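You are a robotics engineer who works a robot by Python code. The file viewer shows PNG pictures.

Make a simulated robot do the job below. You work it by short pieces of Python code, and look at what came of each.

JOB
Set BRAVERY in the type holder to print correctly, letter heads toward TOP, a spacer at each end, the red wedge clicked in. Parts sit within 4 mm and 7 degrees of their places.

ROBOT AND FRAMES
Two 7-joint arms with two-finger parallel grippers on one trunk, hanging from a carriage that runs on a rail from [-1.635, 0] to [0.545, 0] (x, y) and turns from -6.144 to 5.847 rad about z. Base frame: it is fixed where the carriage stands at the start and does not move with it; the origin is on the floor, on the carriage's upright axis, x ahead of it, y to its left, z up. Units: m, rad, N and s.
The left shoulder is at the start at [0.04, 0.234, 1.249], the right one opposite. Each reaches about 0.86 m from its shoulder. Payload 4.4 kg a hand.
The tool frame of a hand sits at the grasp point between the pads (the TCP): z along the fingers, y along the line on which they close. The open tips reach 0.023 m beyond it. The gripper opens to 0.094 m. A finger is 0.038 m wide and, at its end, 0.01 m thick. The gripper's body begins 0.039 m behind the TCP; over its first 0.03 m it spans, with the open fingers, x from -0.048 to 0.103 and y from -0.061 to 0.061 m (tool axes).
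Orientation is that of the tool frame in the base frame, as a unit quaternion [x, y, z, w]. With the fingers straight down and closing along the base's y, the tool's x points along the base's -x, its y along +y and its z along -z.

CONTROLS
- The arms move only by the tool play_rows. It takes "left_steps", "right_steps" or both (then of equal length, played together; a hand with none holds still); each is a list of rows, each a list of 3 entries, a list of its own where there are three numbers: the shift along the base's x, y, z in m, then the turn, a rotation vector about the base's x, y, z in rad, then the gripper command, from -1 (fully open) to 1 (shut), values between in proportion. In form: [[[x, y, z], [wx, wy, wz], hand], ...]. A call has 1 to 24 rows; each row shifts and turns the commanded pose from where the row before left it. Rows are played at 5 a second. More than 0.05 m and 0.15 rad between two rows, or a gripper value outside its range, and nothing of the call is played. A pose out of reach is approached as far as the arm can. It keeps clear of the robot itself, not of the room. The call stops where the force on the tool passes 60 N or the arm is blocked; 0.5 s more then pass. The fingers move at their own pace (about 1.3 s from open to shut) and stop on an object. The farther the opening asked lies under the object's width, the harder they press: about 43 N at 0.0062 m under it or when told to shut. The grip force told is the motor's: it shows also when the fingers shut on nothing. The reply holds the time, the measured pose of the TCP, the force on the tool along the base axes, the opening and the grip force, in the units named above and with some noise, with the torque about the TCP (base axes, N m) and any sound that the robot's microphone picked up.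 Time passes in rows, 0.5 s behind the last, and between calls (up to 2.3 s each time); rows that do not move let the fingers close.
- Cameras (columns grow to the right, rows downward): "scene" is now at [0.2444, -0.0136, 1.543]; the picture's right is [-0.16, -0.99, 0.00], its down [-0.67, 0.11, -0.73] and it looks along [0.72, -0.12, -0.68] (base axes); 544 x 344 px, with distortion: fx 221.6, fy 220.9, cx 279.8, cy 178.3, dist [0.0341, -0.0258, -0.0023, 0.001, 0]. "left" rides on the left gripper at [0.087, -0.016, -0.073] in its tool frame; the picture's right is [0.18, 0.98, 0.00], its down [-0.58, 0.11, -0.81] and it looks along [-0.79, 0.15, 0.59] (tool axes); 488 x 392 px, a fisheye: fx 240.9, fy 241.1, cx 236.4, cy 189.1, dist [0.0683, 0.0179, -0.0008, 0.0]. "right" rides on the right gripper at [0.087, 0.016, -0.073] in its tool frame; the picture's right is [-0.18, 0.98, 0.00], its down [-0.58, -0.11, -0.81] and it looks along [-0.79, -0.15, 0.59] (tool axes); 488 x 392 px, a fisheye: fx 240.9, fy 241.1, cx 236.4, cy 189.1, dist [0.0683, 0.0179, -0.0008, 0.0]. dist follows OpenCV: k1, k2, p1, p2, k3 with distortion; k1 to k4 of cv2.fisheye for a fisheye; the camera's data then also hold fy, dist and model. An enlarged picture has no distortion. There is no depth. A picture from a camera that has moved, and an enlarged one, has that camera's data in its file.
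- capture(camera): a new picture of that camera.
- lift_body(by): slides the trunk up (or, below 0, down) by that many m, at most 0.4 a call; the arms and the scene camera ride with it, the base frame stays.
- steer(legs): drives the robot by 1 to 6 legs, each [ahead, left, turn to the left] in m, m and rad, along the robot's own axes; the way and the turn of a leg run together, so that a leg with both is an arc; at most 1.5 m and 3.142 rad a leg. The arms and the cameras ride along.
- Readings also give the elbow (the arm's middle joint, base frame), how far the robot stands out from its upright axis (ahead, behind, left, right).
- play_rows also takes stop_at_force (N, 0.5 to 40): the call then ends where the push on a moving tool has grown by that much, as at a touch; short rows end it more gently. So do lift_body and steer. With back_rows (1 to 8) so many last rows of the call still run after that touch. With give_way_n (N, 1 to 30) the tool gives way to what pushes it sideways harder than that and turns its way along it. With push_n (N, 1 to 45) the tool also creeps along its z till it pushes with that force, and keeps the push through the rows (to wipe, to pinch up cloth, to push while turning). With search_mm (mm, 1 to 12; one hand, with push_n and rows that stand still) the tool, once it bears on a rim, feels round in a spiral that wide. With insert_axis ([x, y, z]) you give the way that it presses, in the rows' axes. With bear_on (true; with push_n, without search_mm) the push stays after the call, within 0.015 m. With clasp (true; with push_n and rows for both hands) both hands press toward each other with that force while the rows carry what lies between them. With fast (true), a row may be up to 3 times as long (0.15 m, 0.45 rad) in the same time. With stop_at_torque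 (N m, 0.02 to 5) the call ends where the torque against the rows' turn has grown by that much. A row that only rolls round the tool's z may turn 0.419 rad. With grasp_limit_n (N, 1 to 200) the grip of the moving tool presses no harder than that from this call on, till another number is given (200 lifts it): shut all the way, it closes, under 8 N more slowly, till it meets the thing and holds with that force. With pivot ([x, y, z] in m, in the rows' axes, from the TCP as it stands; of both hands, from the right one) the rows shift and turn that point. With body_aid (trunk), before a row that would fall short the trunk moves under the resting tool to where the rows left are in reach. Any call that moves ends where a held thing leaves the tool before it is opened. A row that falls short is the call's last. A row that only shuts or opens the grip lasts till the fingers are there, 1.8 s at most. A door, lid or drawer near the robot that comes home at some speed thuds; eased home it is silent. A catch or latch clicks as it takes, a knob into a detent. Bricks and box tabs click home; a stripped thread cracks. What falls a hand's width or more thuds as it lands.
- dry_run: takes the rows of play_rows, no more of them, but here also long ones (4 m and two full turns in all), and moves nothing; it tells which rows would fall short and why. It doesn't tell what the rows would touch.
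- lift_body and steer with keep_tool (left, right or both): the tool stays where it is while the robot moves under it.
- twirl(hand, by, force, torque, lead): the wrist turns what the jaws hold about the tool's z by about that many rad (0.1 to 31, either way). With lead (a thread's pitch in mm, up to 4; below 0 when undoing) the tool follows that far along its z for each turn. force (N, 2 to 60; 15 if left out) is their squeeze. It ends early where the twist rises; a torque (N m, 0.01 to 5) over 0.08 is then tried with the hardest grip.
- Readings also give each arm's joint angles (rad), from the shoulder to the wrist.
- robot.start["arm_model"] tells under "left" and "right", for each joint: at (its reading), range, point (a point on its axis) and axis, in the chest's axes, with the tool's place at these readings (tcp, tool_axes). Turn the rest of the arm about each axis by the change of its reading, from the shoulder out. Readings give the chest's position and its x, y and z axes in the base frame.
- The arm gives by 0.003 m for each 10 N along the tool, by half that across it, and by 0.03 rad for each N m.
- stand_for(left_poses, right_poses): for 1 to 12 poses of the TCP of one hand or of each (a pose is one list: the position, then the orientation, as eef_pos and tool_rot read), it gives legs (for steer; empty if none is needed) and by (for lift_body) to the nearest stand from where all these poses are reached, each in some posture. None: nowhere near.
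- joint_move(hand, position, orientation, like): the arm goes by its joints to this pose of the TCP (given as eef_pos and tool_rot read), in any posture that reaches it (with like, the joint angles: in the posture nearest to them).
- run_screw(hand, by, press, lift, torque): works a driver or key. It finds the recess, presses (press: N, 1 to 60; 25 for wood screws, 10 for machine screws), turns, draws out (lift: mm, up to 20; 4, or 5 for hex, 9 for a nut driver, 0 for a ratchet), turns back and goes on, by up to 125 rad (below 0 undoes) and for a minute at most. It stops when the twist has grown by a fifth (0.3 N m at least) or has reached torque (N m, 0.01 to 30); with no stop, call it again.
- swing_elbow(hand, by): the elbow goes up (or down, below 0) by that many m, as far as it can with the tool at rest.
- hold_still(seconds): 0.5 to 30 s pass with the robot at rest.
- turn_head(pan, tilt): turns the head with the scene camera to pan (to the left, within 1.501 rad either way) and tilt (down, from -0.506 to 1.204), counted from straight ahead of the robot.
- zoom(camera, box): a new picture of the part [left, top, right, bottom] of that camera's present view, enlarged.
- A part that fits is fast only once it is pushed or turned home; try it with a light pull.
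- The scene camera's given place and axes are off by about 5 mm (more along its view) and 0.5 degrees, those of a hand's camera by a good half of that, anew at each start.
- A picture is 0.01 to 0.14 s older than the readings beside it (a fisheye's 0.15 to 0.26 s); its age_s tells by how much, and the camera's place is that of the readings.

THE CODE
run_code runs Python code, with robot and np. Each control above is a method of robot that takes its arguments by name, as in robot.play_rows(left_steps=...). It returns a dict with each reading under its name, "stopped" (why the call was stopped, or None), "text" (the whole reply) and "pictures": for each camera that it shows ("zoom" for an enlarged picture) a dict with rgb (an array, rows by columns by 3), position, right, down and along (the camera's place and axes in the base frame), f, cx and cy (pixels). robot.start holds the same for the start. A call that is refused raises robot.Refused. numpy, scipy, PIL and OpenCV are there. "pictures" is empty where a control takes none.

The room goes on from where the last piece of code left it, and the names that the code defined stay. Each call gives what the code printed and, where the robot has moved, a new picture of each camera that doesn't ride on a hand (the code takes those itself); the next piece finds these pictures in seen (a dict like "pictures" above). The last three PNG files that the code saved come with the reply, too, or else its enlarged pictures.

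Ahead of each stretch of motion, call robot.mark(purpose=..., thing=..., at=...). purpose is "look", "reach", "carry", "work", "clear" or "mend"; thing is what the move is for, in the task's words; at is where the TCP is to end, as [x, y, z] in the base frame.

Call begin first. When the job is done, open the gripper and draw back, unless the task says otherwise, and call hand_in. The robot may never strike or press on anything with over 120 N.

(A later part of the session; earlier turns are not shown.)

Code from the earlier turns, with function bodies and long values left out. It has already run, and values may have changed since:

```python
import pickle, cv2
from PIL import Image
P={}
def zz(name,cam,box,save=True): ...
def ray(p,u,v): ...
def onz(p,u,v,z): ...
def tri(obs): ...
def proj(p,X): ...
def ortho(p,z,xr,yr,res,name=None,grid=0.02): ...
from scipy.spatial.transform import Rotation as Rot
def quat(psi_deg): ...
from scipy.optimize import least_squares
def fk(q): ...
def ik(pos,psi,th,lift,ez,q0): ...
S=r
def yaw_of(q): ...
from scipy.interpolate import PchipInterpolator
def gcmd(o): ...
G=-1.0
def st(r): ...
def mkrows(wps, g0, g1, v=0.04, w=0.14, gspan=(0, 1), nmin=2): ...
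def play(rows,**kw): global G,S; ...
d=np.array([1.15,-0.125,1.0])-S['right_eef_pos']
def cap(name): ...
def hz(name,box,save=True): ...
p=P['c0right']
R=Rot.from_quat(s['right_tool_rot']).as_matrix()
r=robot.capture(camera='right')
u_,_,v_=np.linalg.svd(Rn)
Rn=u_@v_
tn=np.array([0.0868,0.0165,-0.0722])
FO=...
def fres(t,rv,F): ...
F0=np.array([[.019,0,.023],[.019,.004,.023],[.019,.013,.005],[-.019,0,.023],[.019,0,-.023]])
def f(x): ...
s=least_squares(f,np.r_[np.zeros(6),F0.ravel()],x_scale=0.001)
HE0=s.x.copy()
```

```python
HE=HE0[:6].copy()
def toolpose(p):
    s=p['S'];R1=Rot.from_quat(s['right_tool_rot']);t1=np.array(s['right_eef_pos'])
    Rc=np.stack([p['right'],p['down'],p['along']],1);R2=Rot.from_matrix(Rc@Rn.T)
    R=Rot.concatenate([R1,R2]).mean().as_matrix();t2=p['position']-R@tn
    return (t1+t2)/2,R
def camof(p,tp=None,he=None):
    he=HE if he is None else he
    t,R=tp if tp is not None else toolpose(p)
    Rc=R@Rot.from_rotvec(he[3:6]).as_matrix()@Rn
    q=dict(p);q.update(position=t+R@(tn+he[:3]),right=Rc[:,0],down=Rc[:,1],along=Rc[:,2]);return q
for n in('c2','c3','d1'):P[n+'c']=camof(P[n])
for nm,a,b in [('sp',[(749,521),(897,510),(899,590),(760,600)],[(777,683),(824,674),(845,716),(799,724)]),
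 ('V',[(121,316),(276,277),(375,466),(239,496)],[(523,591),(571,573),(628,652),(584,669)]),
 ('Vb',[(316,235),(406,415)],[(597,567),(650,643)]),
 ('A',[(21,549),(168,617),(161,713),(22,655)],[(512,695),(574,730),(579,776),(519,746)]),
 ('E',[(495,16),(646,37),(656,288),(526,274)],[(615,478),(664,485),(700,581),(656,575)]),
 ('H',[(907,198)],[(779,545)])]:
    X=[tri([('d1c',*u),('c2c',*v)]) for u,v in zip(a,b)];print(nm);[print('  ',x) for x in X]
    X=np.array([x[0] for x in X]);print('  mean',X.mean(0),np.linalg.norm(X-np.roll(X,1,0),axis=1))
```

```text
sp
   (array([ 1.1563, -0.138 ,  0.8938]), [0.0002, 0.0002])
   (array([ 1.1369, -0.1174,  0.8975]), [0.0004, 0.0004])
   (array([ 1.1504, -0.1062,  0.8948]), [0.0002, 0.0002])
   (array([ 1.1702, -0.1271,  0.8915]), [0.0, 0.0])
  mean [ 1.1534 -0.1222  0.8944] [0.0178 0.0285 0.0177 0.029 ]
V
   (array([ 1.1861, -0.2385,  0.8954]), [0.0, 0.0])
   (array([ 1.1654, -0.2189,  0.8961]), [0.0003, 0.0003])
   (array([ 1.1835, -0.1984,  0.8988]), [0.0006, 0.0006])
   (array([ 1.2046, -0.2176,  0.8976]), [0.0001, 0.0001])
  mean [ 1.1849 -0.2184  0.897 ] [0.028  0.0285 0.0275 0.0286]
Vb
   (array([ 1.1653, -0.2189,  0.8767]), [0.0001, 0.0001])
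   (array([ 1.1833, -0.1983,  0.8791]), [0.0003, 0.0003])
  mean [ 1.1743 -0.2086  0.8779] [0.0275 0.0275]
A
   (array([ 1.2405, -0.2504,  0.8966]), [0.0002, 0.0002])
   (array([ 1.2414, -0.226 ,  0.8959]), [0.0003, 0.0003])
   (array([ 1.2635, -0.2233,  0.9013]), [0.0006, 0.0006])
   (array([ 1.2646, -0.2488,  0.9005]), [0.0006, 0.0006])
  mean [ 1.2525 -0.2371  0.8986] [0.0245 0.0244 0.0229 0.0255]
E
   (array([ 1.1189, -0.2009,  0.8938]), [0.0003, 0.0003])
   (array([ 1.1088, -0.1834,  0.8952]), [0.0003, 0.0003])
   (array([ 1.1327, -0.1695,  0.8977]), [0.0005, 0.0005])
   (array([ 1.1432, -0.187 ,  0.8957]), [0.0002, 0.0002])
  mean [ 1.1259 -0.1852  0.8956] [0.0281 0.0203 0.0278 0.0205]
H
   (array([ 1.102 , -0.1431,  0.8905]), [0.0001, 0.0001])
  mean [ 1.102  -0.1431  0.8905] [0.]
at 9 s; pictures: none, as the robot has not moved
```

```python
src=r'''
from scipy.ndimage import map_coordinates, gaussian_filter
def Rz(d):
    a=np.radians(d);c,s=np.cos(a),np.sin(a);return np.array([[c,-s,0],[s,c,0],[0,0,1.]])
BE=[]   # box edges: (corner a, corner b, face1, face2)
for ax in range(3):
    o=[k for k in range(3) if k!=ax]
    for s1 in(-1,1):
        for s2 in(-1,1):
            a=np.zeros(3);a[o[0]]=s1;a[o[1]]=s2;b=a.copy();a[ax]=-1;b[ax]=1;BE.append((a,b,(o[0],s1),(o[1],s2)))
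BEa=np.array([[e[0],e[1]] for e in BE])
def obb(o):
    R=Rz(o[3])
    if len(o)>7: R=Rot.from_rotvec(np.radians([o[7],o[8],0])).as_matrix()@R
    return np.array(o[:3])-R[:,2]*o[6]/2,R,np.array(o[4:7])/2
def hboxes(h):
    x,y,z,yaw,Ws,Ls,D,tb,tf,te=h;R=Rz(yaw);c=np.array([x,y,z-D/2])
    return [(c+R@[Ws/2+tb/2,0,0],R,np.array([tb/2,Ls/2+te,D/2])),(c+R@[-Ws/2-tf/2,0,0],R,np.array([tf/2,Ls/2+te,D/2])),(c+R@[0,Ls/2+te/2,0],R,np.array([Ws/2,te/2,D/2])),(c+R@[0,-Ls/2-te/2,0],R,np.array([Ws/2,te/2,D/2]))]
def edges(name,o):
    if name=='H':
        x,y,z,yaw,Ws,Ls,D,tb,tf,te=o;a,b=Ws/2,Ls/2;E=[]
        for xx,bb in((a,b),(-a,b),(a+tb,b+te),(-a-tf,b+te)):
            for k in range(4):E.append([[xx,-bb+bb*k/2,0],[xx,-bb+bb*(k+1)/2,0]])
        for s in(1,-1):E+=[[[-a,s*b,0],[a,s*b,0]],[[-a-tf,s*(b+te),0],[a+tb,s*(b+te),0]]]
        return np.array(E)@Rz(yaw).T+[x,y,z]
    c,R,h=obb(o);return (BEa*h)@R.T+c
def hits(o,X,box,m=0.0):
    c,R,h=box;h=h+m;a=R.T@(o-c);d=(X-o)@R;d=np.where(np.abs(d)<1e-12,1e-12,d)
    t1=(-h-a)/d;t2=(h-a)/d;tn_=np.minimum(t1,t2).max(-1);tf_=np.maximum(t1,t2).min(-1)
    return (tn_<tf_)&(tn_<1)&(tf_>0)
def gripboxes(tp,op):
    t,R=tp;B=[(t+R@[0,0,-0.08],R,np.array([0.033,0.062,0.043]))]
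    for s in(1,-1):
        B+=[(t+R@[0,s*(op/2+0.0055),0],R,np.array([0.019,0.0055,0.0235])),(t+R@[0,s*(op/2+0.008),-0.02],R,np.array([0.02,0.008,0.022]))]
    return B
VP={}
def vpose(p): 
    k=p['S']['clock'];t,R=toolpose(p)
    if k in VP: return t+VP[k][:3],Rot.from_rotvec(VP[k][3:]).as_matrix()@R
    return t,R
def vis_samples(p,name,n=40):
    tp=vpose(p);q=camof(p,tp);o=q['position'];E=edges(name,OBJ[name]);out=[]
    occ=[(b,0.0006) for b in gripboxes(tp,p['S']['right_opening'])]
    for k in LIVE:
        if k=='H': occ+=[(b,-0.0001 if name=='H' else 0.0003) for b in hboxes(OBJ[k])]
        elif k!=name:
            c,R,h=obb(OBJ[k]);occ.append(((c+[0,0,0.0008],R,h+[0,0,0.0008]),0.0002))
    for i,(a,b) in enumerate(E):
        if name!='H':
            c,R,h=obb(OBJ[name]);l=R.T@(o-c);dn=np.linalg.norm(l)
            fv=[(l[ax]*s-h[ax])/dn for ax,s in BE[i][2:]]
            if max(fv)<0.06: continue
            if name.startswith('W') and (2,1) not in BE[i][2:]: continue
        X=a+(b-a)*np.linspace(0.07,0.93,n)[:,None]
        ok=(X-o)@q['along']>0.02;uv=proj(q,X);H_,W_=p['rgb'].shape[:2]
        ok&=(uv[:,0]>5)&(uv[:,1]>5)&(uv[:,0]<W_-6)&(uv[:,1]<H_-6)
        for bx,m in occ: ok&=~hits(o,X,bx,m)
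        if ok.sum()<8: continue
        uv=uv[ok];d=uv[-1]-uv[0]
        if np.linalg.norm(d)<10: continue
        d/=np.linalg.norm(d);out.append((i,uv,np.array([-d[1],d[0]])))
    return out
def grads(p):
    if 'gx' not in p:
        I=np.sqrt(p['rgb'].astype(float)+10)*20
        p['gx']=np.stack([gaussian_filter(I[...,c],0.9,order=(0,1)) for c in range(3)],-1).astype(np.float32)
        p['gy']=np.stack([gaussian_filter(I[...,c],0.9,order=(1,0)) for c in range(3)],-1).astype(np.float32)
    return p['gx'],p['gy']
def gmag(p,UV,nrm):
    gx,gy=grads(p);sh=UV.shape[:-1];U=UV.reshape(-1,UV.shape[-2],2).astype(np.float32)
    a=cv2.remap(gx,U[...,0],U[...,1],cv2.INTER_CUBIC);b=cv2.remap(gy,U[...,0],U[...,1],cv2.INTER_CUBIC)
    gn=np.linalg.norm(a*nrm[0]+b*nrm[1],axis=-1);gt=np.linalg.norm(-a*nrm[1]+b*nrm[0],axis=-1)
    return np.maximum(gn-2*gt,0).reshape(sh),gn.reshape(sh)
OBS={}
def measure(pn,name,R0=12,r1=3):
    p=P[pn];V=vis_samples(p,name);OBS.pop((pn,name),None)
    if len(V)<2: return 0
    sh=np.zeros(2)
    if R0:
        g=np.arange(-R0,R0+.1,1.);T=np.stack(np.meshgrid(g,g),-1);sc=0
        for i,uv,n in V:
            e=np.tanh(gmag(p,T[:,:,None,:]+uv,n)[0]/5).mean(-1)*np.linalg.norm(uv[-1]-uv[0]);sc=sc+gaussian_filter(e**1.0,1.3,mode='nearest')
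        sc=sc*(1-0.1*(T**2).sum(-1)/R0**2);sh=T.reshape(-1,2)[np.argmax(sc)]
    ob=[]
    for i,uv,n in V:
        uv=uv+sh;s=np.linalg.norm(uv-uv[0],axis=1);s/=s[-1];g=np.arange(-r1,r1+.01,0.5);A,B=np.meshgrid(g,g)
        off=A[...,None]*(1-s)+B[...,None]*s;m=gmag(p,uv+off[...,None]*n,n)[0]
        sc=np.tanh(m/4).mean(-1)*(1-0.06*(A**2+B**2)/r1**2);j=np.unravel_index(np.argmax(sc),sc.shape)
        if sc[j]<0.3: continue
        dd=np.arange(-1.5,1.51,0.1);u0=uv+off[j][:,None]*n;m,gn=gmag(p,u0+dd[:,None,None]*n,n);k=gn.argmax(0)
        ok=(k>0)&(k<len(dd)-1)&(m[k,np.arange(len(k))]>0.8)
        if ok.sum()<7: continue
        e=dd[k]
        for it in range(3):
            c=np.polyfit(s[ok],e[ok],1);r=e-np.polyval(c,s);ok2=ok&(np.abs(r)<max(0.3,2*r[ok].std()))
            if ok2.sum()>=6: ok=ok2
        if r[ok].std()>0.45: continue
        idx=np.where(ok)[0];idx=idx[[len(idx)//6,-1-len(idx)//6]]
        ob.append((i,u0[idx]+np.polyval(c,s[idx])[:,None]*n))
    if ob: OBS[(pn,name)]=(np.array([o[0] for o in ob]),np.array([o[1] for o in ob]))
    return len(ob)
def eres(q,E,ids,pts):
    Rc=np.stack([q['right'],q['down'],q['along']],1);C=(E[ids]-q['position'])@Rc;l=np.cross(C[:,0],C[:,1]);l/=np.linalg.norm(l,axis=1)[:,None]
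    d=np.concatenate([(pts-[q['cx'],q['cy']])/q['f'],np.ones(pts.shape[:2]+(1,))],-1);d/=np.linalg.norm(d,axis=-1,keepdims=True)
    return (d*l[:,None]).sum(-1).ravel()*1000   # mrad
def overlay(pn,names=None,out=None,sc=2):
    p=P[pn];im=np.array(Image.fromarray(p['rgb']).resize((p['rgb'].shape[1]*sc,p['rgb'].shape[0]*sc),Image.LANCZOS))
    for name in names or LIVE:
        for i,uv,n in vis_samples(p,name,16):
            for u in uv: cv2.circle(im,tuple(int(round(((a+.5)*sc-.5)*8)) for a in u),8,(255,0,0),-1,cv2.LINE_AA,3)
        if (pn,name) in OBS:
            for u in OBS[(pn,name)][1].reshape(-1,2): cv2.circle(im,tuple(int(round(((a+.5)*sc-.5)*8)) for a in u),32,(0,120,255),1,cv2.LINE_AA,3)
    if out!='': Image.fromarray(im).save((out or 'ov_'+pn)+'.png')
    return im
def solve(objs=None,views=None,he=False,verbose=True):
    global HE,FF
    keys=[k for k in OBS if he or objs is None or k[1] in objs or (views and P[k[0]]['S']['clock'] in views)]
    if objs is None: objs=sorted({k[1] for k in keys})
    if views is None: views=sorted({P[k[0]]['S']['clock'] for k in keys})
    x0=[];sl={};xs=[]
    for o in objs:
        sl[o]=slice(len(x0),len(x0)+len(OBJ[o]));x0+=list(OBJ[o]);xs+=[.001]*3+[1]+[.001]*3+([.001]*3 if o=='H' else [1]*(len(OBJ[o])-7))
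    for v in views: sl[v]=slice(len(x0),len(x0)+6);x0+=list(VP.get(v,np.zeros(6)));xs+=[.001]*6
    if he: sl['he']=slice(len(x0),len(x0)+21);x0+=list(HE)+list(FF.ravel());xs+=[.001]*21
    TP={k[0]:toolpose(P[k[0]]) for k in keys};x0=np.array(x0,float);xs=np.array(xs)
    def block(k,x):
        p=P[k[0]];v=p['S']['clock'];d=x[sl[v]] if v in sl else VP.get(v,np.zeros(6));t,R=TP[k[0]]
        q=camof(p,(t+d[:3],cv2.Rodrigues(d[3:].copy())[0]@R),x[sl['he']][:6] if he else HE)
        return eres(q,edges(k[1],x[sl[k[1]]] if k[1] in sl else OBJ[k[1]]),*OBS[k])/SIG
    def prior(x):
        r=[x[sl[v]]/VS for v in views]
        for o in objs: r.append((x[sl[o]]-PRI[o][0])/PRI[o][1])
        g=lambda o:(x[sl[o]] if o in sl else np.array(OBJ[o]))
        for grp in SAMEZ:
            zs=np.array([g(o)[2] for o in grp if any(k[1]==o for k in OBS)])
            if len(zs)>1: r.append((zs-zs.mean())/0.0002)
        if he:
            h=x[sl['he']];F=h[6:].reshape(5,3);r+=[fres(tn+h[:3],h[3:6],F)/0.7,h[:3]/0.006,h[3:6]/0.006,[(F[0,0]+F[3,0])/0.0005,(F[0,2]-F[3,2])/0.0003,(F[0,2]-0.0228)/0.0003]]
        return np.concatenate(r) if r else np.zeros(0)
    x=x0.copy();N=len(x)
    for it in range(8):
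        A=np.zeros((N,N));b=np.zeros(N)
        for k in keys:
            idx=[i for s in(k[1],P[k[0]]['S']['clock']) if s in sl for i in range(N)[sl[s]]]+(list(range(N)[sl['he']])[:6] if he else [])
            if not idx: continue
            r=block(k,x);J=np.zeros((len(r),len(idx)))
            for j,i in enumerate(idx): y=x.copy();y[i]+=xs[i]*1e-3;J[:,j]=(block(k,y)-r)*1e3
            c=[30,10,4,2,1.5,1.5,1.5,1.5][it];w=1/(1+(r/c)**2);A[np.ix_(idx,idx)]+=J.T@(J*w[:,None]);b[idx]+=J.T@(w*r)
        r=prior(x)
        if it in(0,4):
            Jp=np.zeros((len(r),N))
            for i in range(N): y=x.copy();y[i]+=xs[i]*1e-3;Jp[:,i]=(prior(y)-r)*1e3
        A+=Jp.T@Jp;b+=Jp.T@r;x=x-np.linalg.solve(A+1e-6*np.eye(N),b)*xs
    sd=np.sqrt(np.diag(np.linalg.inv(A+1e-6*np.eye(N))))
    for o in objs: OBJ[o]=x[sl[o]].copy()
    for v in views: VP[v]=x[sl[v]].copy()
    if he: HE=x[sl['he']][:6].copy();FF=x[sl['he']][6:].reshape(5,3).copy()
    if verbose:
        for o in objs:
            r=[block(k,x)*SIG for k in keys if k[1]==o];r=np.abs(np.concatenate(r)) if r else np.zeros(1)
            print(o,OBJ[o],'sd',sd[sl[o]][:4].round(2),'n',len(r),'med %.2f out %d'%(np.median(r),(r>1.5).sum()))
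        for v in views[-6:]: print(' view',v,(VP[v]*1000).round(1))
        if he: print(' HE',(HE*1000).round(2))
SIG=0.5;VS=np.array([.0005]*3+[.0015]*3)
def addobj(n,o,sd=None):
    OBJ[n]=np.array(o,float);PRI[n]=(np.array(o,float),np.array(sd or [.01,.01,.006,10,.0003,.002,.002]))
    if n not in LIVE: LIVE.append(n)
def boxfor(X,pad=12,minw=82):
    p=robot.capture(camera='right')['pictures']['right'];p['S']=S;uv=proj(camof(p),np.array(X).reshape(-1,3))
    lo=uv.min(0)-pad;hi=uv.max(0)+pad;c=(lo+hi)/2;w=min(max((hi-lo).max(),minw),390)/2
    c=np.clip(c,w,[488-w,392-w]);return [c[0]-w,c[1]-w,c[0]+w,c[1]+w]
'''
exec(src)
OBJ={};PRI={};LIVE=[];FF=HE0[6:].reshape(5,3).copy()
SAMEZ=[['V','A','P','F','R1','B','Y'],['E','R2'],['S1','S2']]
addobj('S1',[1.1532,-0.1222,0.8945,-46,0.028,0.016,0.02]);addobj('V',[1.1849,-0.2184,0.897,48,0.028,0.026,0.02]);addobj('A',[1.254,-0.2375,0.897,2,0.028,0.025,0.02]);addobj('E',[1.1259,-0.1852,0.895,210,0.028,0.0203,0.02])
addobj('P',[1.252,-0.181,0.897,0,0.028,0.021,0.02]);addobj('F',[1.311,-0.236,0.897,180,0.028,0.019,0.02]);addobj('R1',[1.309,-0.181,0.897,0,0.028,0.023,0.02]);addobj('B',[1.312,-0.294,0.897,0,0.028,0.022,0.02])
addobj('Y',[1.268,-0.342,0.897,35,0.028,0.025,0.02]);addobj('R2',[1.118,-0.415,0.895,49,0.028,0.023,0.02]);addobj('S2',[0.992,-0.316,0.8945,0,0.028,0.016,0.02]);addobj('W',[1.324,-0.345,0.902,-12,0.027,0.011,0.024],[.01,.01,.006,10,.003,.003,.001])
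addobj('H',[1.0665,-0.2605,0.8905,0.3,0.0292,0.212,0.010,0.021,0.011,0.011],[.01,.01,.006,5,.002,.005,.0001,.002,.002,.002])
overlay('d1');overlay('c2');overlay('d2');
```

```text
at 9 s; pictures: ov_d1.png, ov_c2.png, ov_d2.png
```

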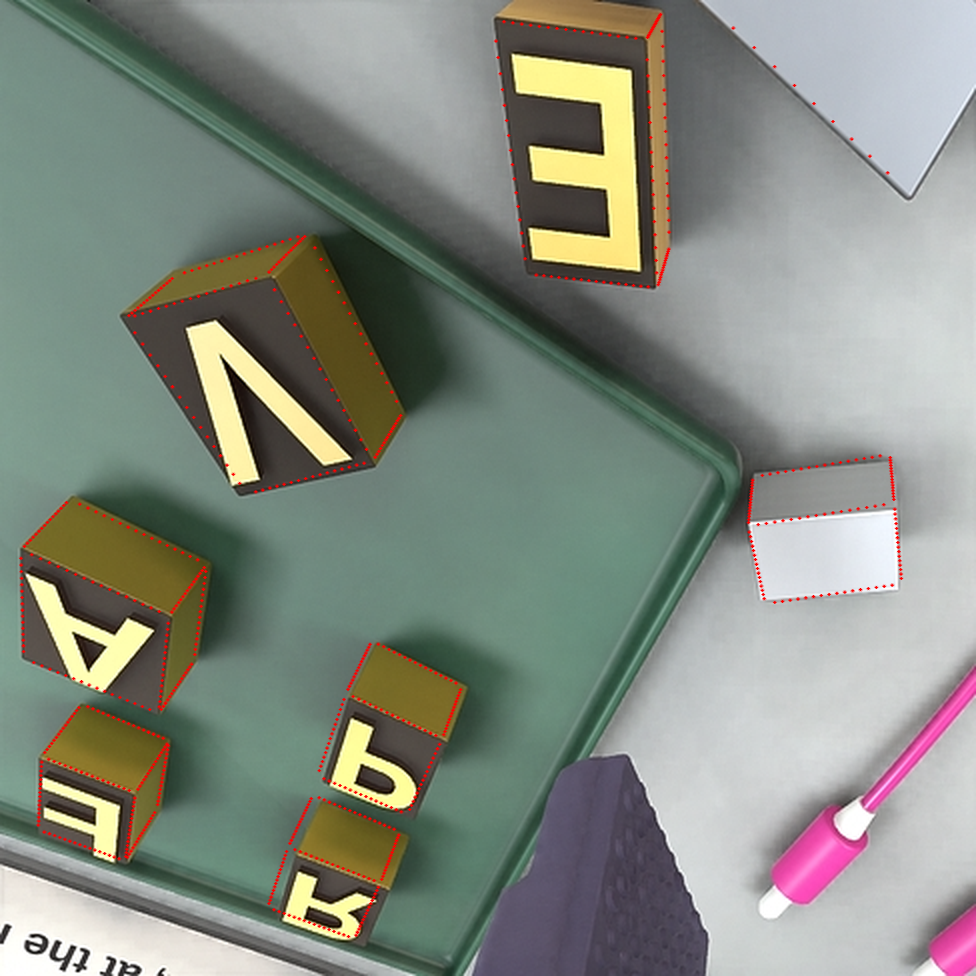

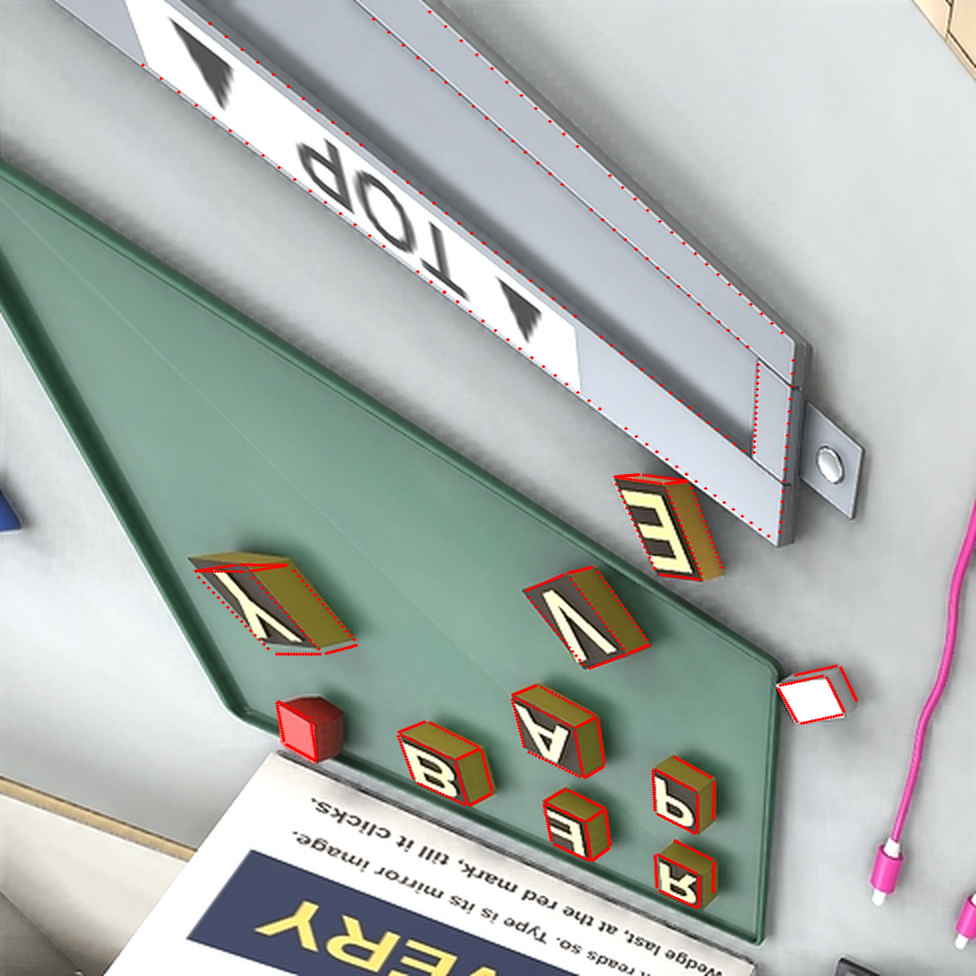

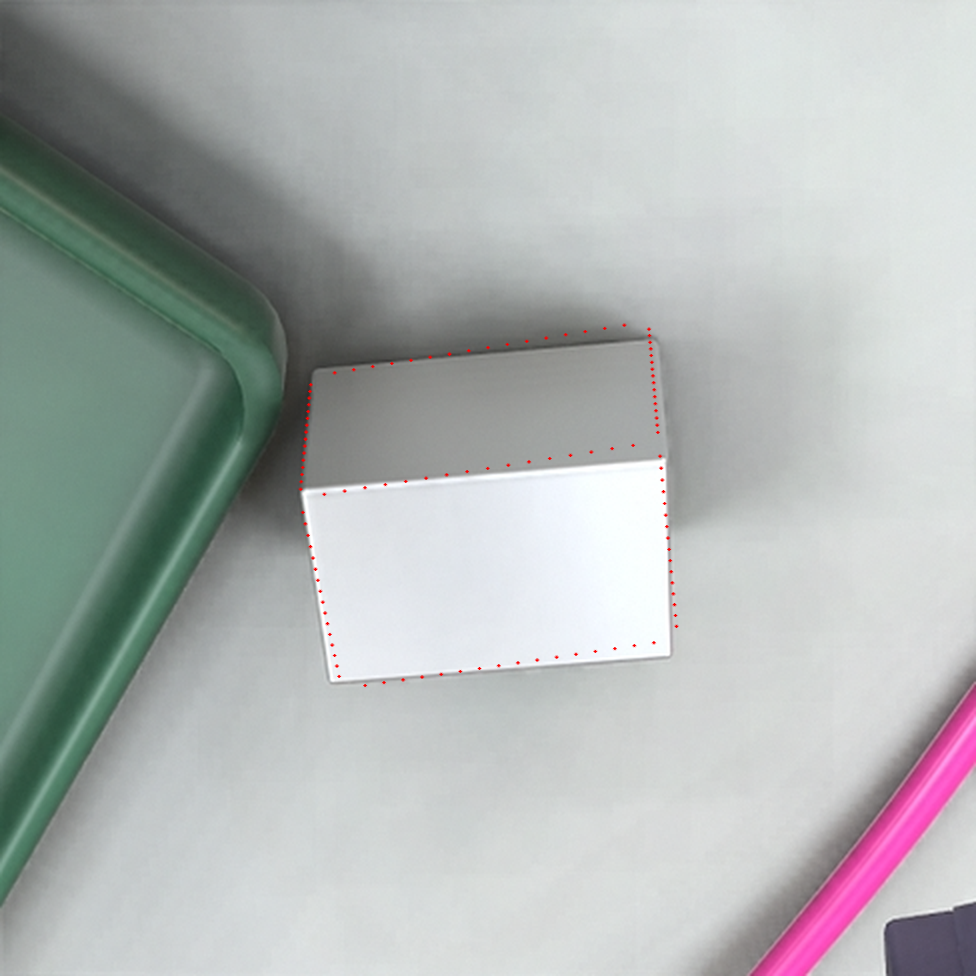

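```python
OBJ['S1'][3]=-43.5;OBJ['V'][5]=0.027
def shoot(tag,names,pad=12):
    out=[]
    for n in names:
        hz(tag+n,boxfor(edges(n,OBJ[n]),pad),False);out.append(tag+n)
    return out
pics=['c2','c3','d1','d2']+shoot('d_',['E','V','A','R1','B','Y'])
import time;t0=time.time()
for R0,r1 in((10,4),(4,3),(0,2)):
    for pn in pics:
        for n in LIVE: measure(pn,n,R0,r1)
    solve(verbose=R0==0)
print(time.time()-t0)
def sheet(pns,name,names=None):
    ims=[overlay(pn,names,'',1) for pn in pns];ims=[cv2.resize(i,(488,488)) for i in ims]
    while len(ims)%3: ims.append(ims[0]*0)
    Image.fromarray(np.vstack([np.hstack(ims[i:i+3]) for i in range(0,len(ims),3)])).save(name+'.png')
sheet(pics[1:],'sheet');overlay('c2');
```

```text
A [ 1.2501 -0.2359  0.9007  1.4669  0.028   0.0251  0.0206] sd [0.65 0.51 0.69 0.13] n 100 med 0.11 out 0
B [ 1.308  -0.291   0.9007  1.337   0.028   0.0221  0.0206] sd [0.79 0.62 0.7  0.18] n 80 med 0.13 out 2
E [  1.1254  -0.1851   0.8969 209.3487   0.0281   0.0201   0.0207] sd [0.47 0.43 0.72 0.16] n 40 med 0.14 out 0
F [  1.3068  -0.2346   0.9007 181.4488   0.0279   0.0191   0.0206] sd [0.75 0.53 0.69 0.16] n 92 med 0.12 out 3
H [ 1.0656 -0.2609  0.8914 -0.0503  0.0301  0.212   0.01    0.0215  0.0113  0.0108] sd [1.44 3.12 5.55 0.1 ] n 24 med 0.13 out 0
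P [ 1.2489 -0.1795  0.9007  1.4283  0.028   0.0211  0.0207] sd [0.62 0.44 0.68 0.18] n 58 med 0.10 out 0
R1 [ 1.3056 -0.1781  0.9007  1.3453  0.0281  0.0231  0.0207] sd [0.72 0.47 0.68 0.22] n 60 med 0.10 out 1
S1 [  1.1528  -0.1227   0.8961 -50.2443   0.028    0.0157   0.0196] sd [0.48 0.4  0.68 0.2 ] n 48 med 0.23 out 2
V [ 1.183  -0.2175  0.9007 45.6328  0.028   0.0271  0.0206] sd [0.54 0.47 0.69 0.13] n 64 med 0.14 out 0
W [  1.3282  -0.3486   0.9002 -15.6615   0.0276   0.0118   0.024 ] sd [1.19 0.97 0.97 0.77] n 14 med 0.09 out 0
Y [ 1.2616 -0.3403  0.9007 29.5895  0.0279  0.0239  0.0206] sd [0.74 0.72 0.7  0.36] n 34 med 0.14 out 0
 view 6.9 [-0.3 -0.2  0.2 -1.   0.4 -0.4]
 view 9.1 [ 0.3  0.2 -0.4 -1.4  1.5 -0.1]
5.159259557723999
at 9 s; pictures: sheet.png, ov_c2.png
```

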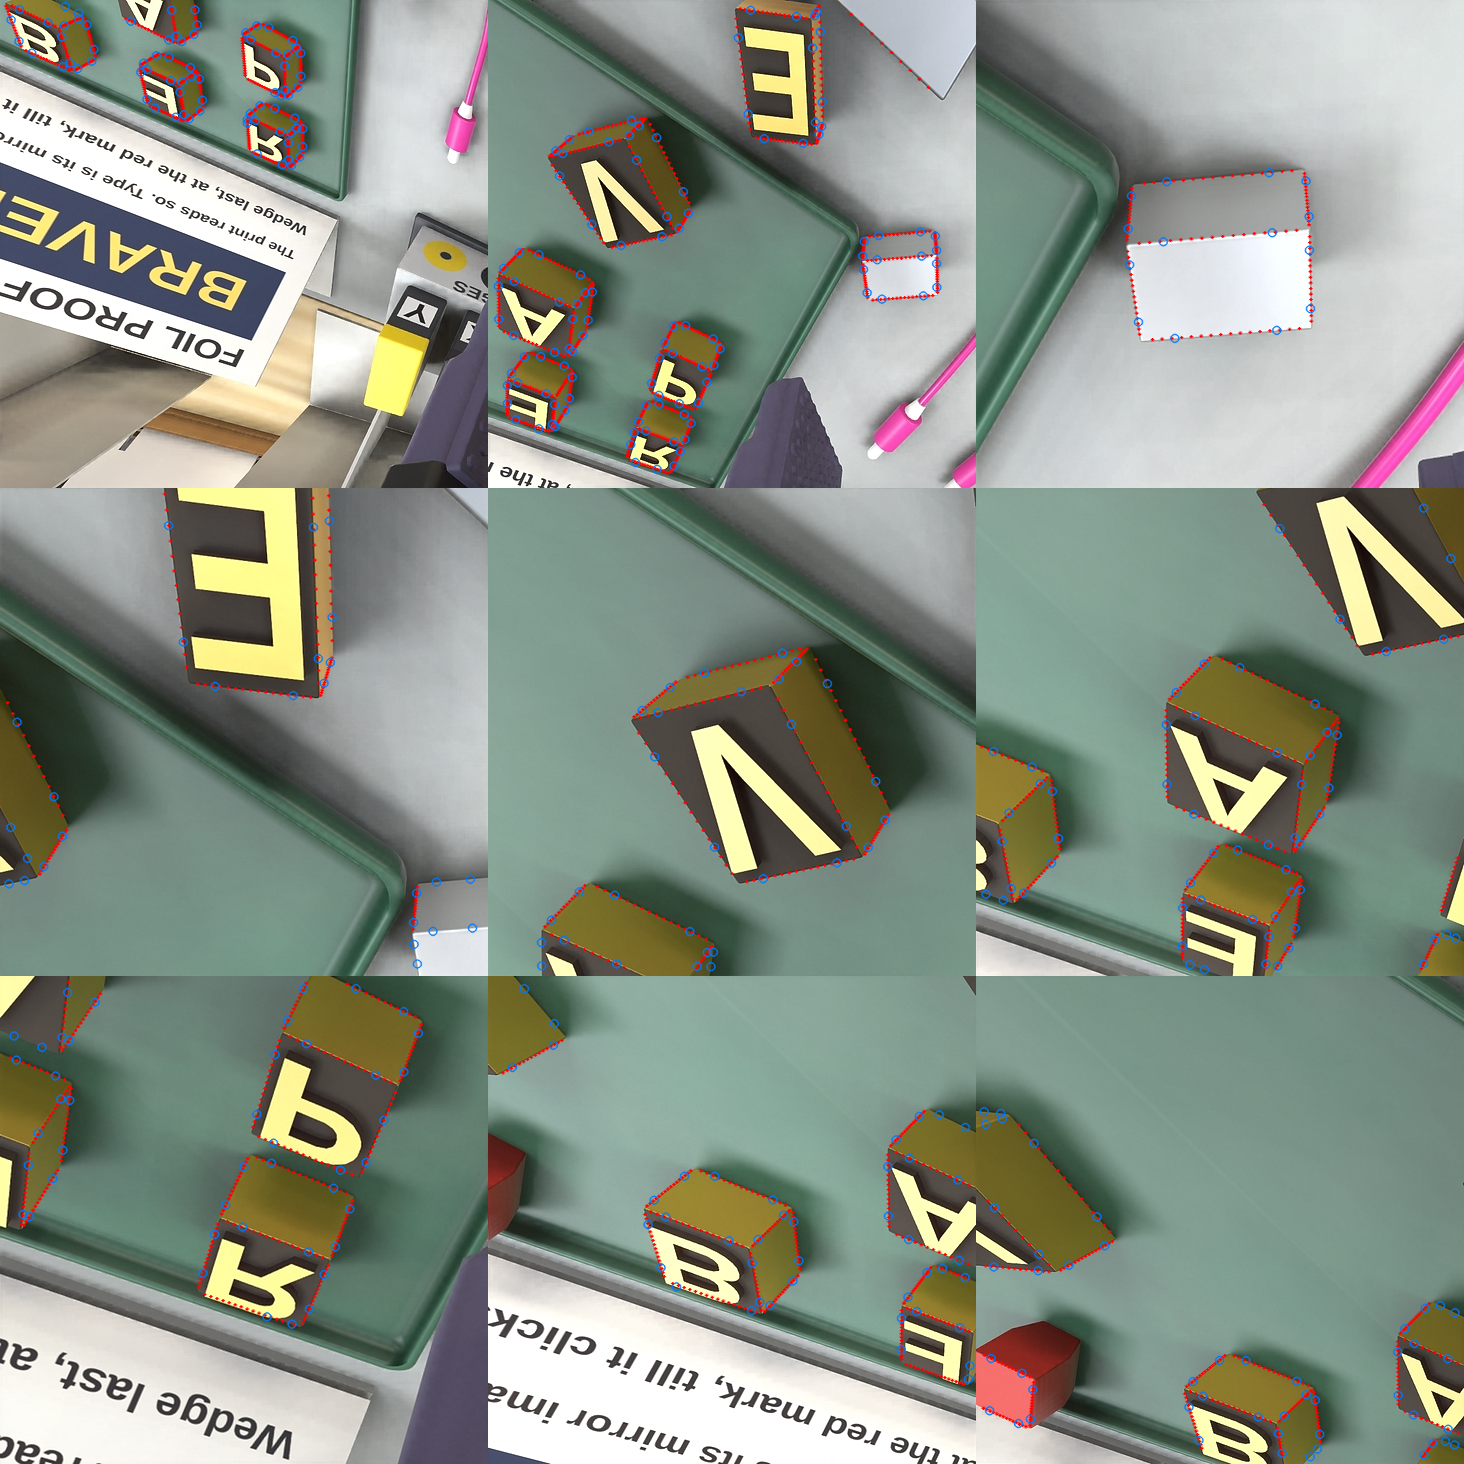

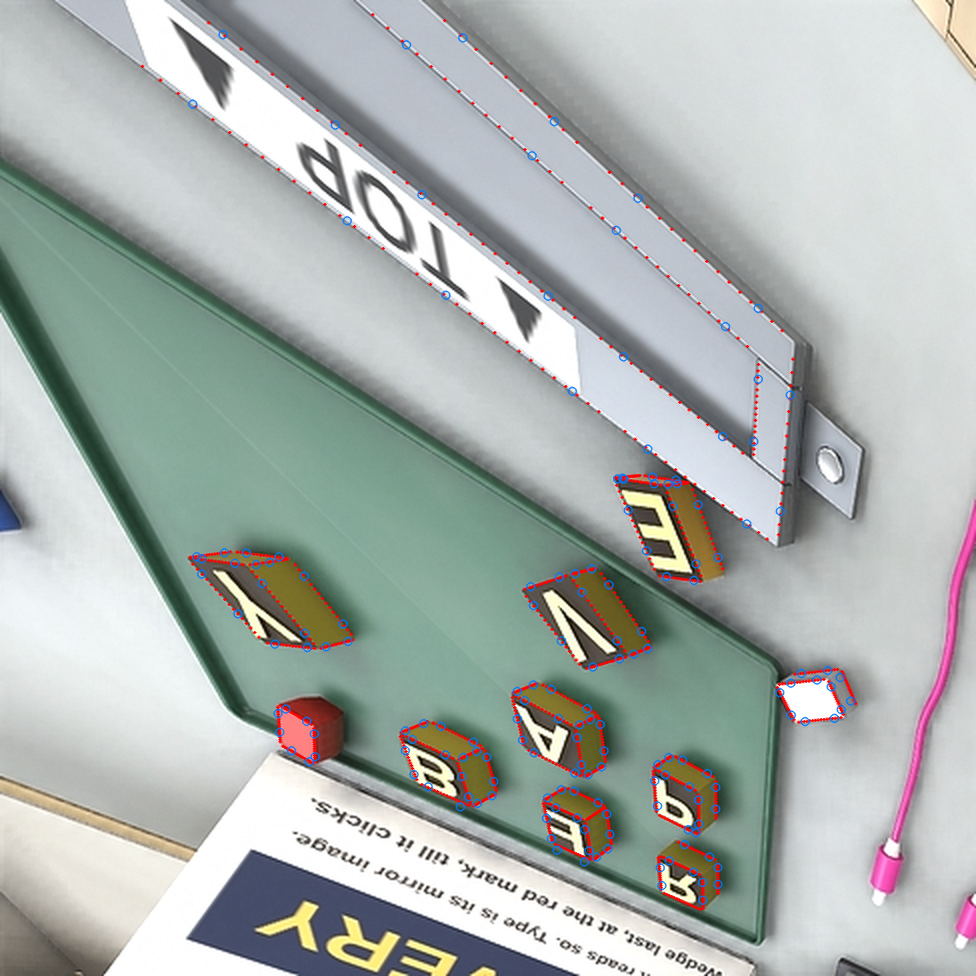

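```python
def cur():
    p=robot.capture(camera='right')['pictures']['right'];p['S']=S;t,R=vpose(p);return t,R,np.degrees(np.arctan2(R[1,0],R[0,0]))
wrap=lambda a:(a+180)%360-180
def intool(n):
    t,R,y=cur();o=OBJ[n];print(n,'top centre in tool mm',(R.T@(o[:3]-t)*1000).round(2),'yaw rel %.2f'%wrap(y-o[3]),'tool tilt deg',np.degrees(R[:2,2]).round(2))
t,R,y=cur();o=OBJ['S1'];tgt=np.array([o[0],o[1],0.9122])
robot.mark(purpose="reach",thing="spacer",at=tgt.tolist())
d=tgt-t;dy=wrap(o[3]-90-y)
play(mkrows([[d[0],d[1],d[2]+0.03,dy],[*d,dy]],G,G,v=0.025))
pics=shoot('e_',['S1','V','A','R1'])
for R0,r1 in((14,4),(0,2)):
    for pn in pics:
        for n in LIVE: measure(pn,n,R0,r1)
    solve(objs=[],views=[S['clock']])
solve(he=True)
intool('S1');sheet(pics,'sheet');cap('e0');
```

```text
t 10.7 pos [1.1528, -0.1229, 0.9134] yaw -140.48 q [-0.338, 0.941, -0.003, -0.002] F [-3.4, -1.3, 8.9] M [-0.17, -0.06, -0.09] open 0.0442 grip 0.0
  joints [0.77, 1.56, -1.279, 1.908, -1.763, 1.101, -2.644] elbow [1.0175, -0.3755, 1.2316] chest [0.5332, -0.0008, 1.2488] stopped None
   right joints allow a turn about the tool's z of : [5.585, -0.349]
 view 10.7 [ 1.  -0.7 -0.6  0.2  3.9  1.6]
 view 10.7 [ 1.2 -0.7 -0.7  0.1  3.6  1.5]
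A [ 1.2493 -0.2356  0.9011  1.6029  0.028   0.025   0.0206] sd [0.61 0.49 0.62 0.12] n 130 med 0.12 out 0
B [ 1.307  -0.2905  0.901   1.4788  0.0279  0.0221  0.0206] sd [0.72 0.59 0.64 0.18] n 92 med 0.13 out 2
E [  1.1246  -0.1849   0.8976 209.3939   0.028    0.02     0.0207] sd [0.48 0.42 0.67 0.17] n 40 med 0.15 out 0
F [  1.3057  -0.2342   0.901  181.5509   0.0279   0.019    0.0206] sd [0.69 0.52 0.63 0.16] n 106 med 0.12 out 3
H [ 1.0653 -0.2611  0.8914  0.0094  0.0301  0.2119  0.01    0.0215  0.0113  0.0108] sd [1.43 3.13 5.55 0.11] n 24 med 0.12 out 0
P [ 1.2479 -0.1792  0.9011  1.4444  0.0279  0.0211  0.0206] sd [0.58 0.45 0.61 0.17] n 72 med 0.14 out 0
R1 [ 1.3044 -0.1778  0.901   1.4417  0.028   0.0231  0.0207] sd [0.67 0.48 0.63 0.22] n 60 med 0.09 out 0
S1 [  1.1519  -0.1226   0.8967 -50.2349   0.028    0.0158   0.0197] sd [0.48 0.41 0.61 0.16] n 62 med 0.21 out 2
V [ 1.1822 -0.2172  0.9012 45.7424  0.028   0.027   0.0206] sd [0.53 0.45 0.62 0.12] n 88 med 0.15 out 2
W [  1.3272  -0.348    0.9005 -15.5525   0.0274   0.0118   0.024 ] sd [1.15 0.93 0.93 0.78] n 14 med 0.09 out 0
Y [ 1.2608 -0.3399  0.901  29.6759  0.0279  0.0239  0.0206] sd [0.7  0.67 0.65 0.37] n 34 med 0.13 out 0
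 view 6.9 [-0.1 -0.   0.2 -0.1 -0.9 -0.8]
 view 9.1 [-0.2  0.5 -0.1 -0.3  0.  -0.4]
 view 10.7 [ 0.4 -0.5 -0.3  0.7  1.5  1.1]
 HE [ 4.62 -0.03 -5.35 -4.49  5.14 -2.23]
S1 top centre in tool mm [ 0.14  1.69 16.43] yaw rel -90.19 tool tilt deg [-0.19 -0.38]
at 11 s; pictures: scene, sheet.png, e0.png
```

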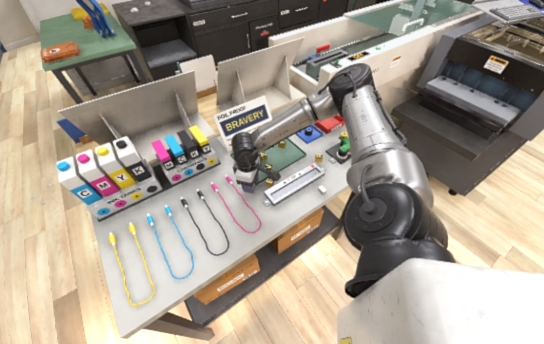

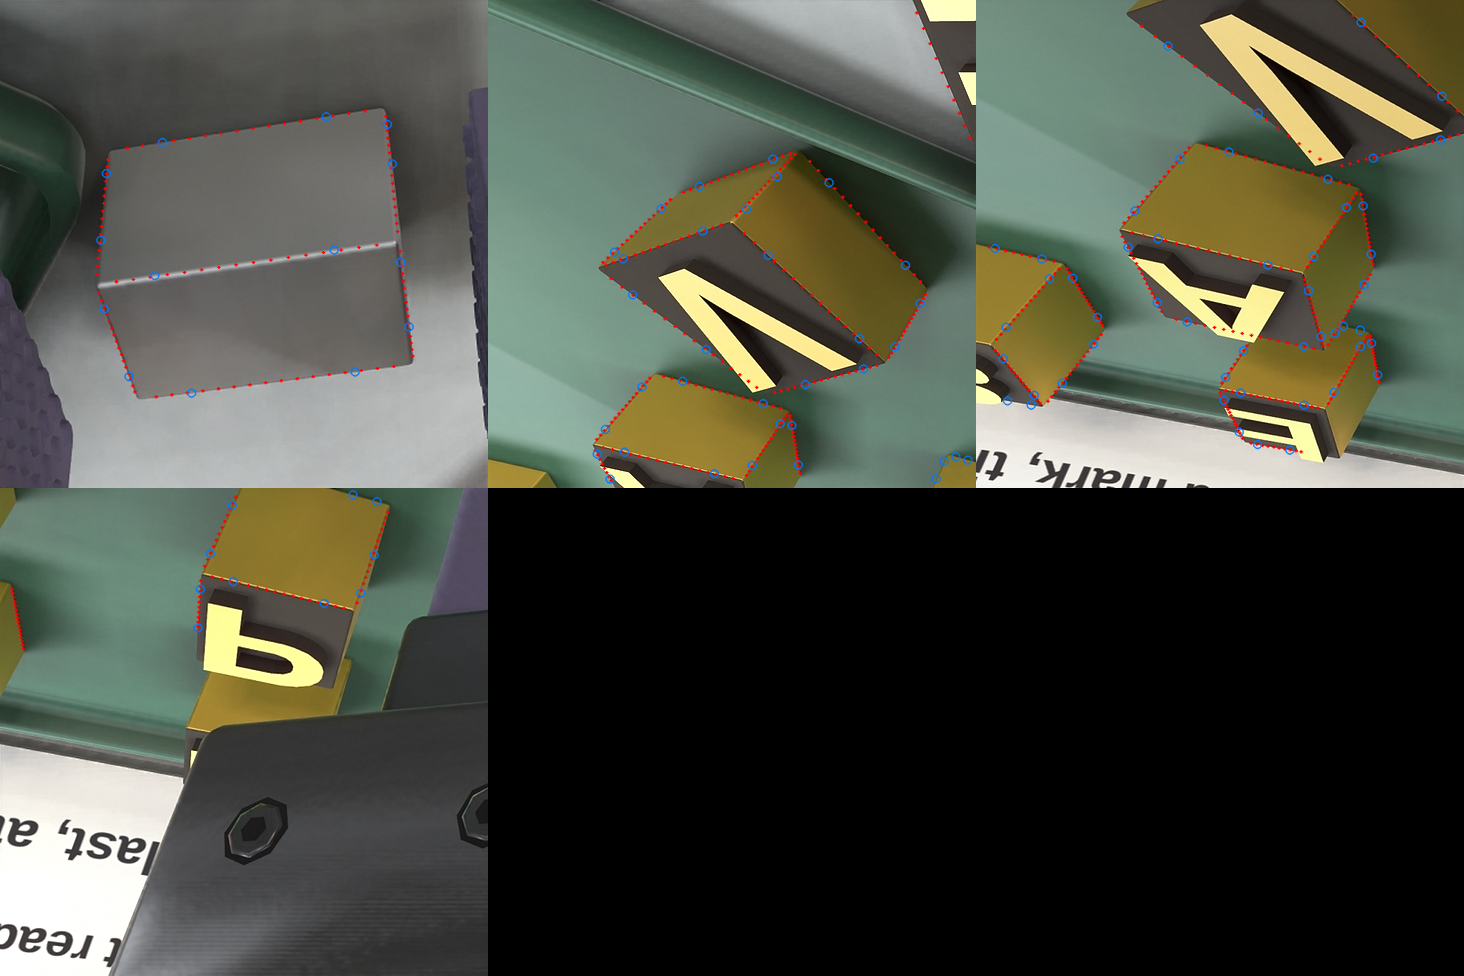

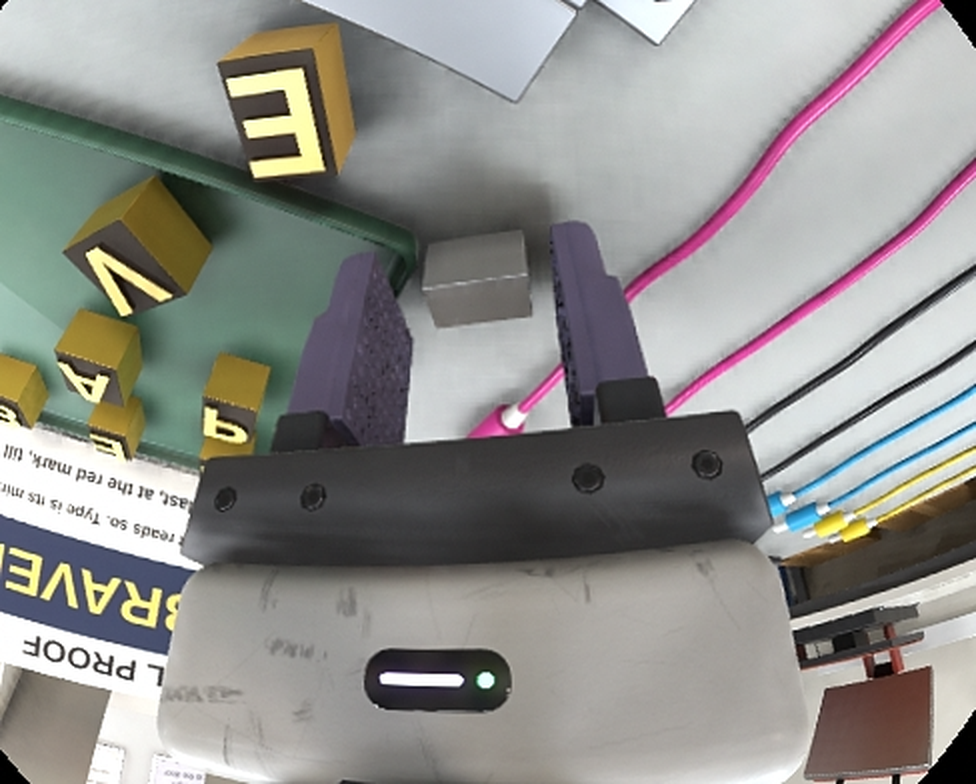

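```python
hz('e1',[150,85,232,167]);zz('e2','scene',[225,160,285,198]);
a=ortho(camof(P['d1'],vpose(P['d1'])),0.887,(1.12,1.18),(-0.18,-0.12),0.000125,None,0.01)
hz('e3',[100,40,260,200],False)
b=ortho(camof(P['e3'],vpose(P['e3'])),0.887,(1.12,1.18),(-0.18,-0.12),0.000125,None,0.01)
c=ortho(camof(P['c2'],vpose(P['c2'])),0.887,(1.12,1.18),(-0.18,-0.12),0.000125,None,0.01)
Image.fromarray(np.hstack([c,a,b])).save('rim.png')
for n in('c2','d1','e3'):print(camof(P[n],vpose(P[n]))['position'])
```

```text
[ 0.9736 -0.0158  1.2687]
[ 1.0737 -0.1776  1.0779]
[ 1.0725 -0.1687  0.9913]
at 11 s; pictures: e1.png, e2.png, rim.png
```

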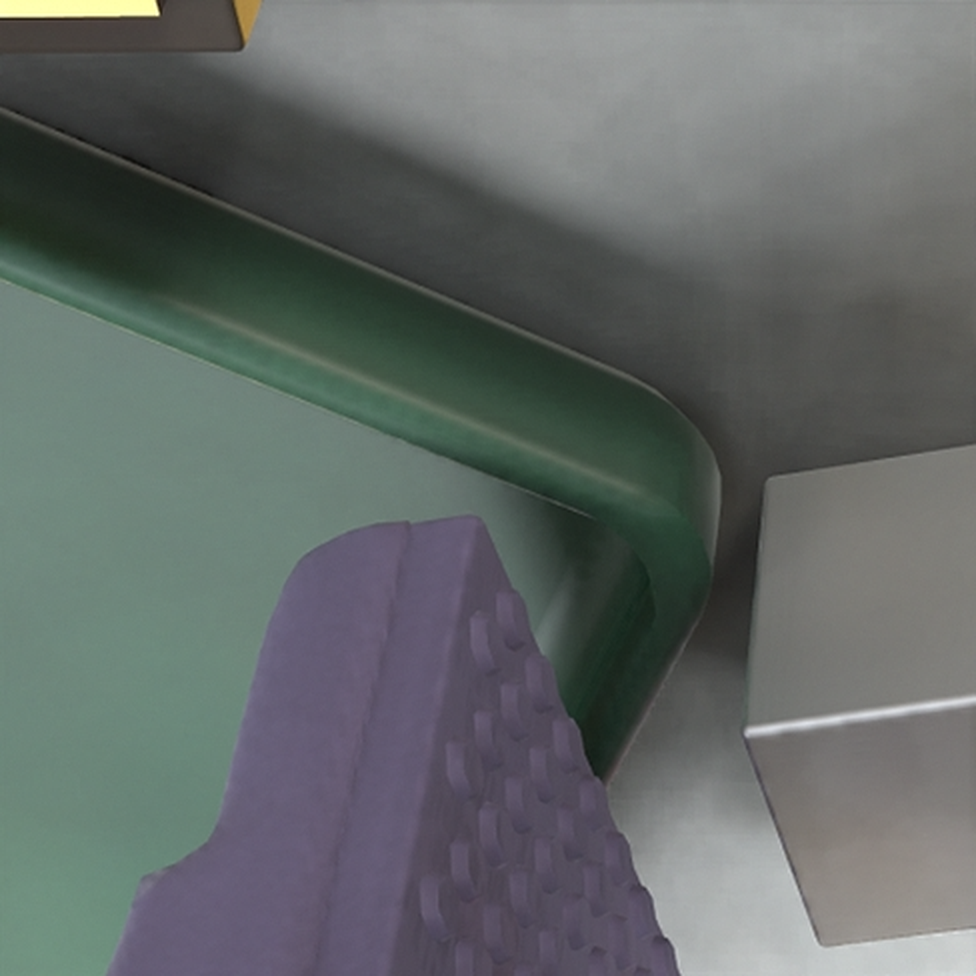

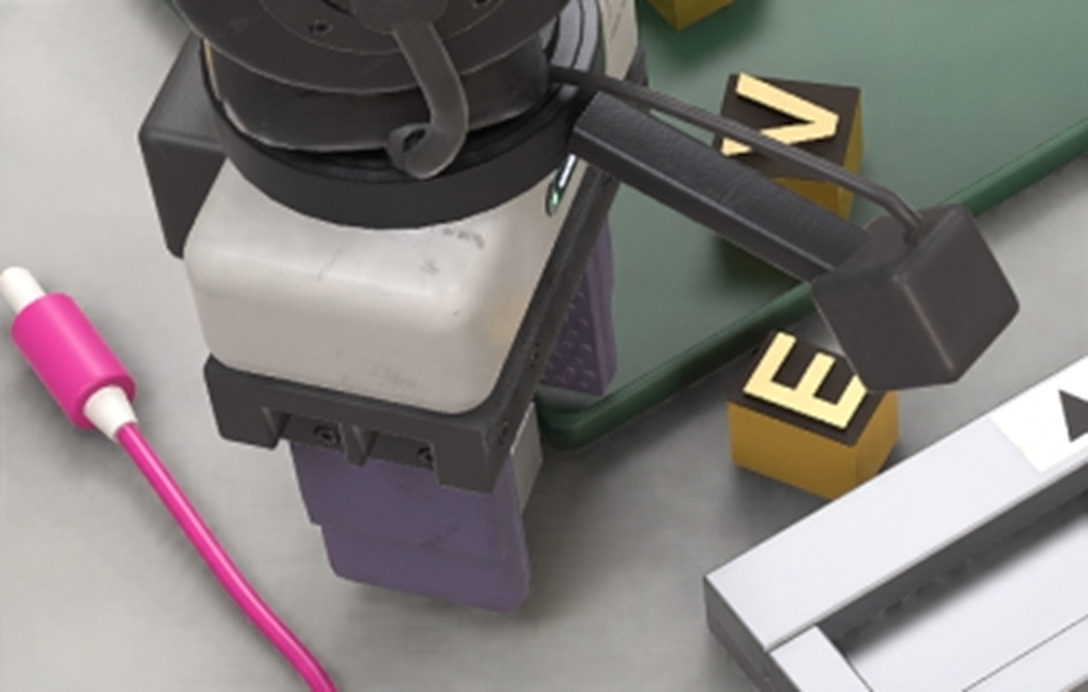

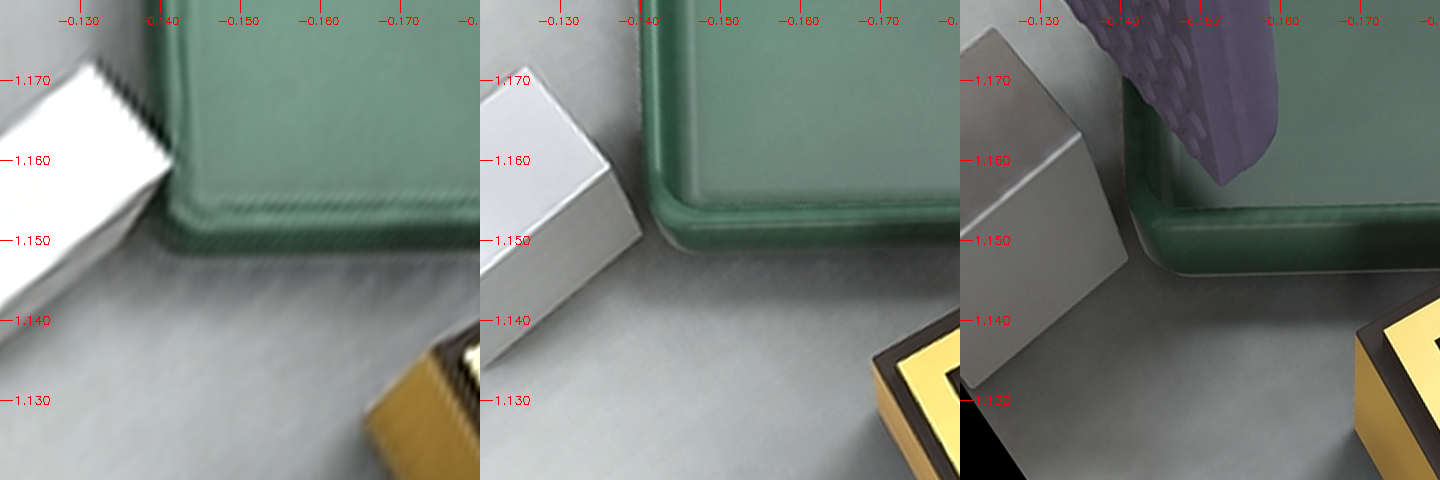

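```python
S=robot.hold_still(seconds=0.5);st(S)
def look(tag,names,R0=14,he=False,fit=None,show=True):
    pics=shoot(tag,names)
    for R_,r1 in((R0,4),(0,2)):
        for pn in pics:
            for n in LIVE: measure(pn,n,R_,r1)
        solve(objs=fit or [],views=[S['clock']],verbose=R_==0)
    if he: solve(he=True)
    if show: sheet(pics,'sheet')
    return pics
look('f_',['S1','V','E']);intool('S1')
```

```text
t 11.2 pos [1.1529, -0.1228, 0.9133] yaw -140.49 q [-0.338, 0.941, -0.004, -0.001] F [-3.8, -1.2, 9.4] M [-0.2, -0.09, -0.08] open 0.0442 grip 0.1
  joints [0.77, 1.56, -1.279, 1.908, -1.766, 1.105, -2.641] elbow [1.0175, -0.3755, 1.2316] chest [0.5333, -0.0007, 1.2486] stopped None
   left_mean force : [0.32, 0.06, -0.13]
   right_mean force : [-3.99, -1.29, 8.79]
 view 11.2 [ 0.3 -1.2 -2.2 -0.3  0.8 -0. ]
S1 top centre in tool mm [ 0.07  1.68 14.31] yaw rel -90.31 tool tilt deg [-0.05 -0.55]
at 11 s; pictures: scene, sheet.png
```

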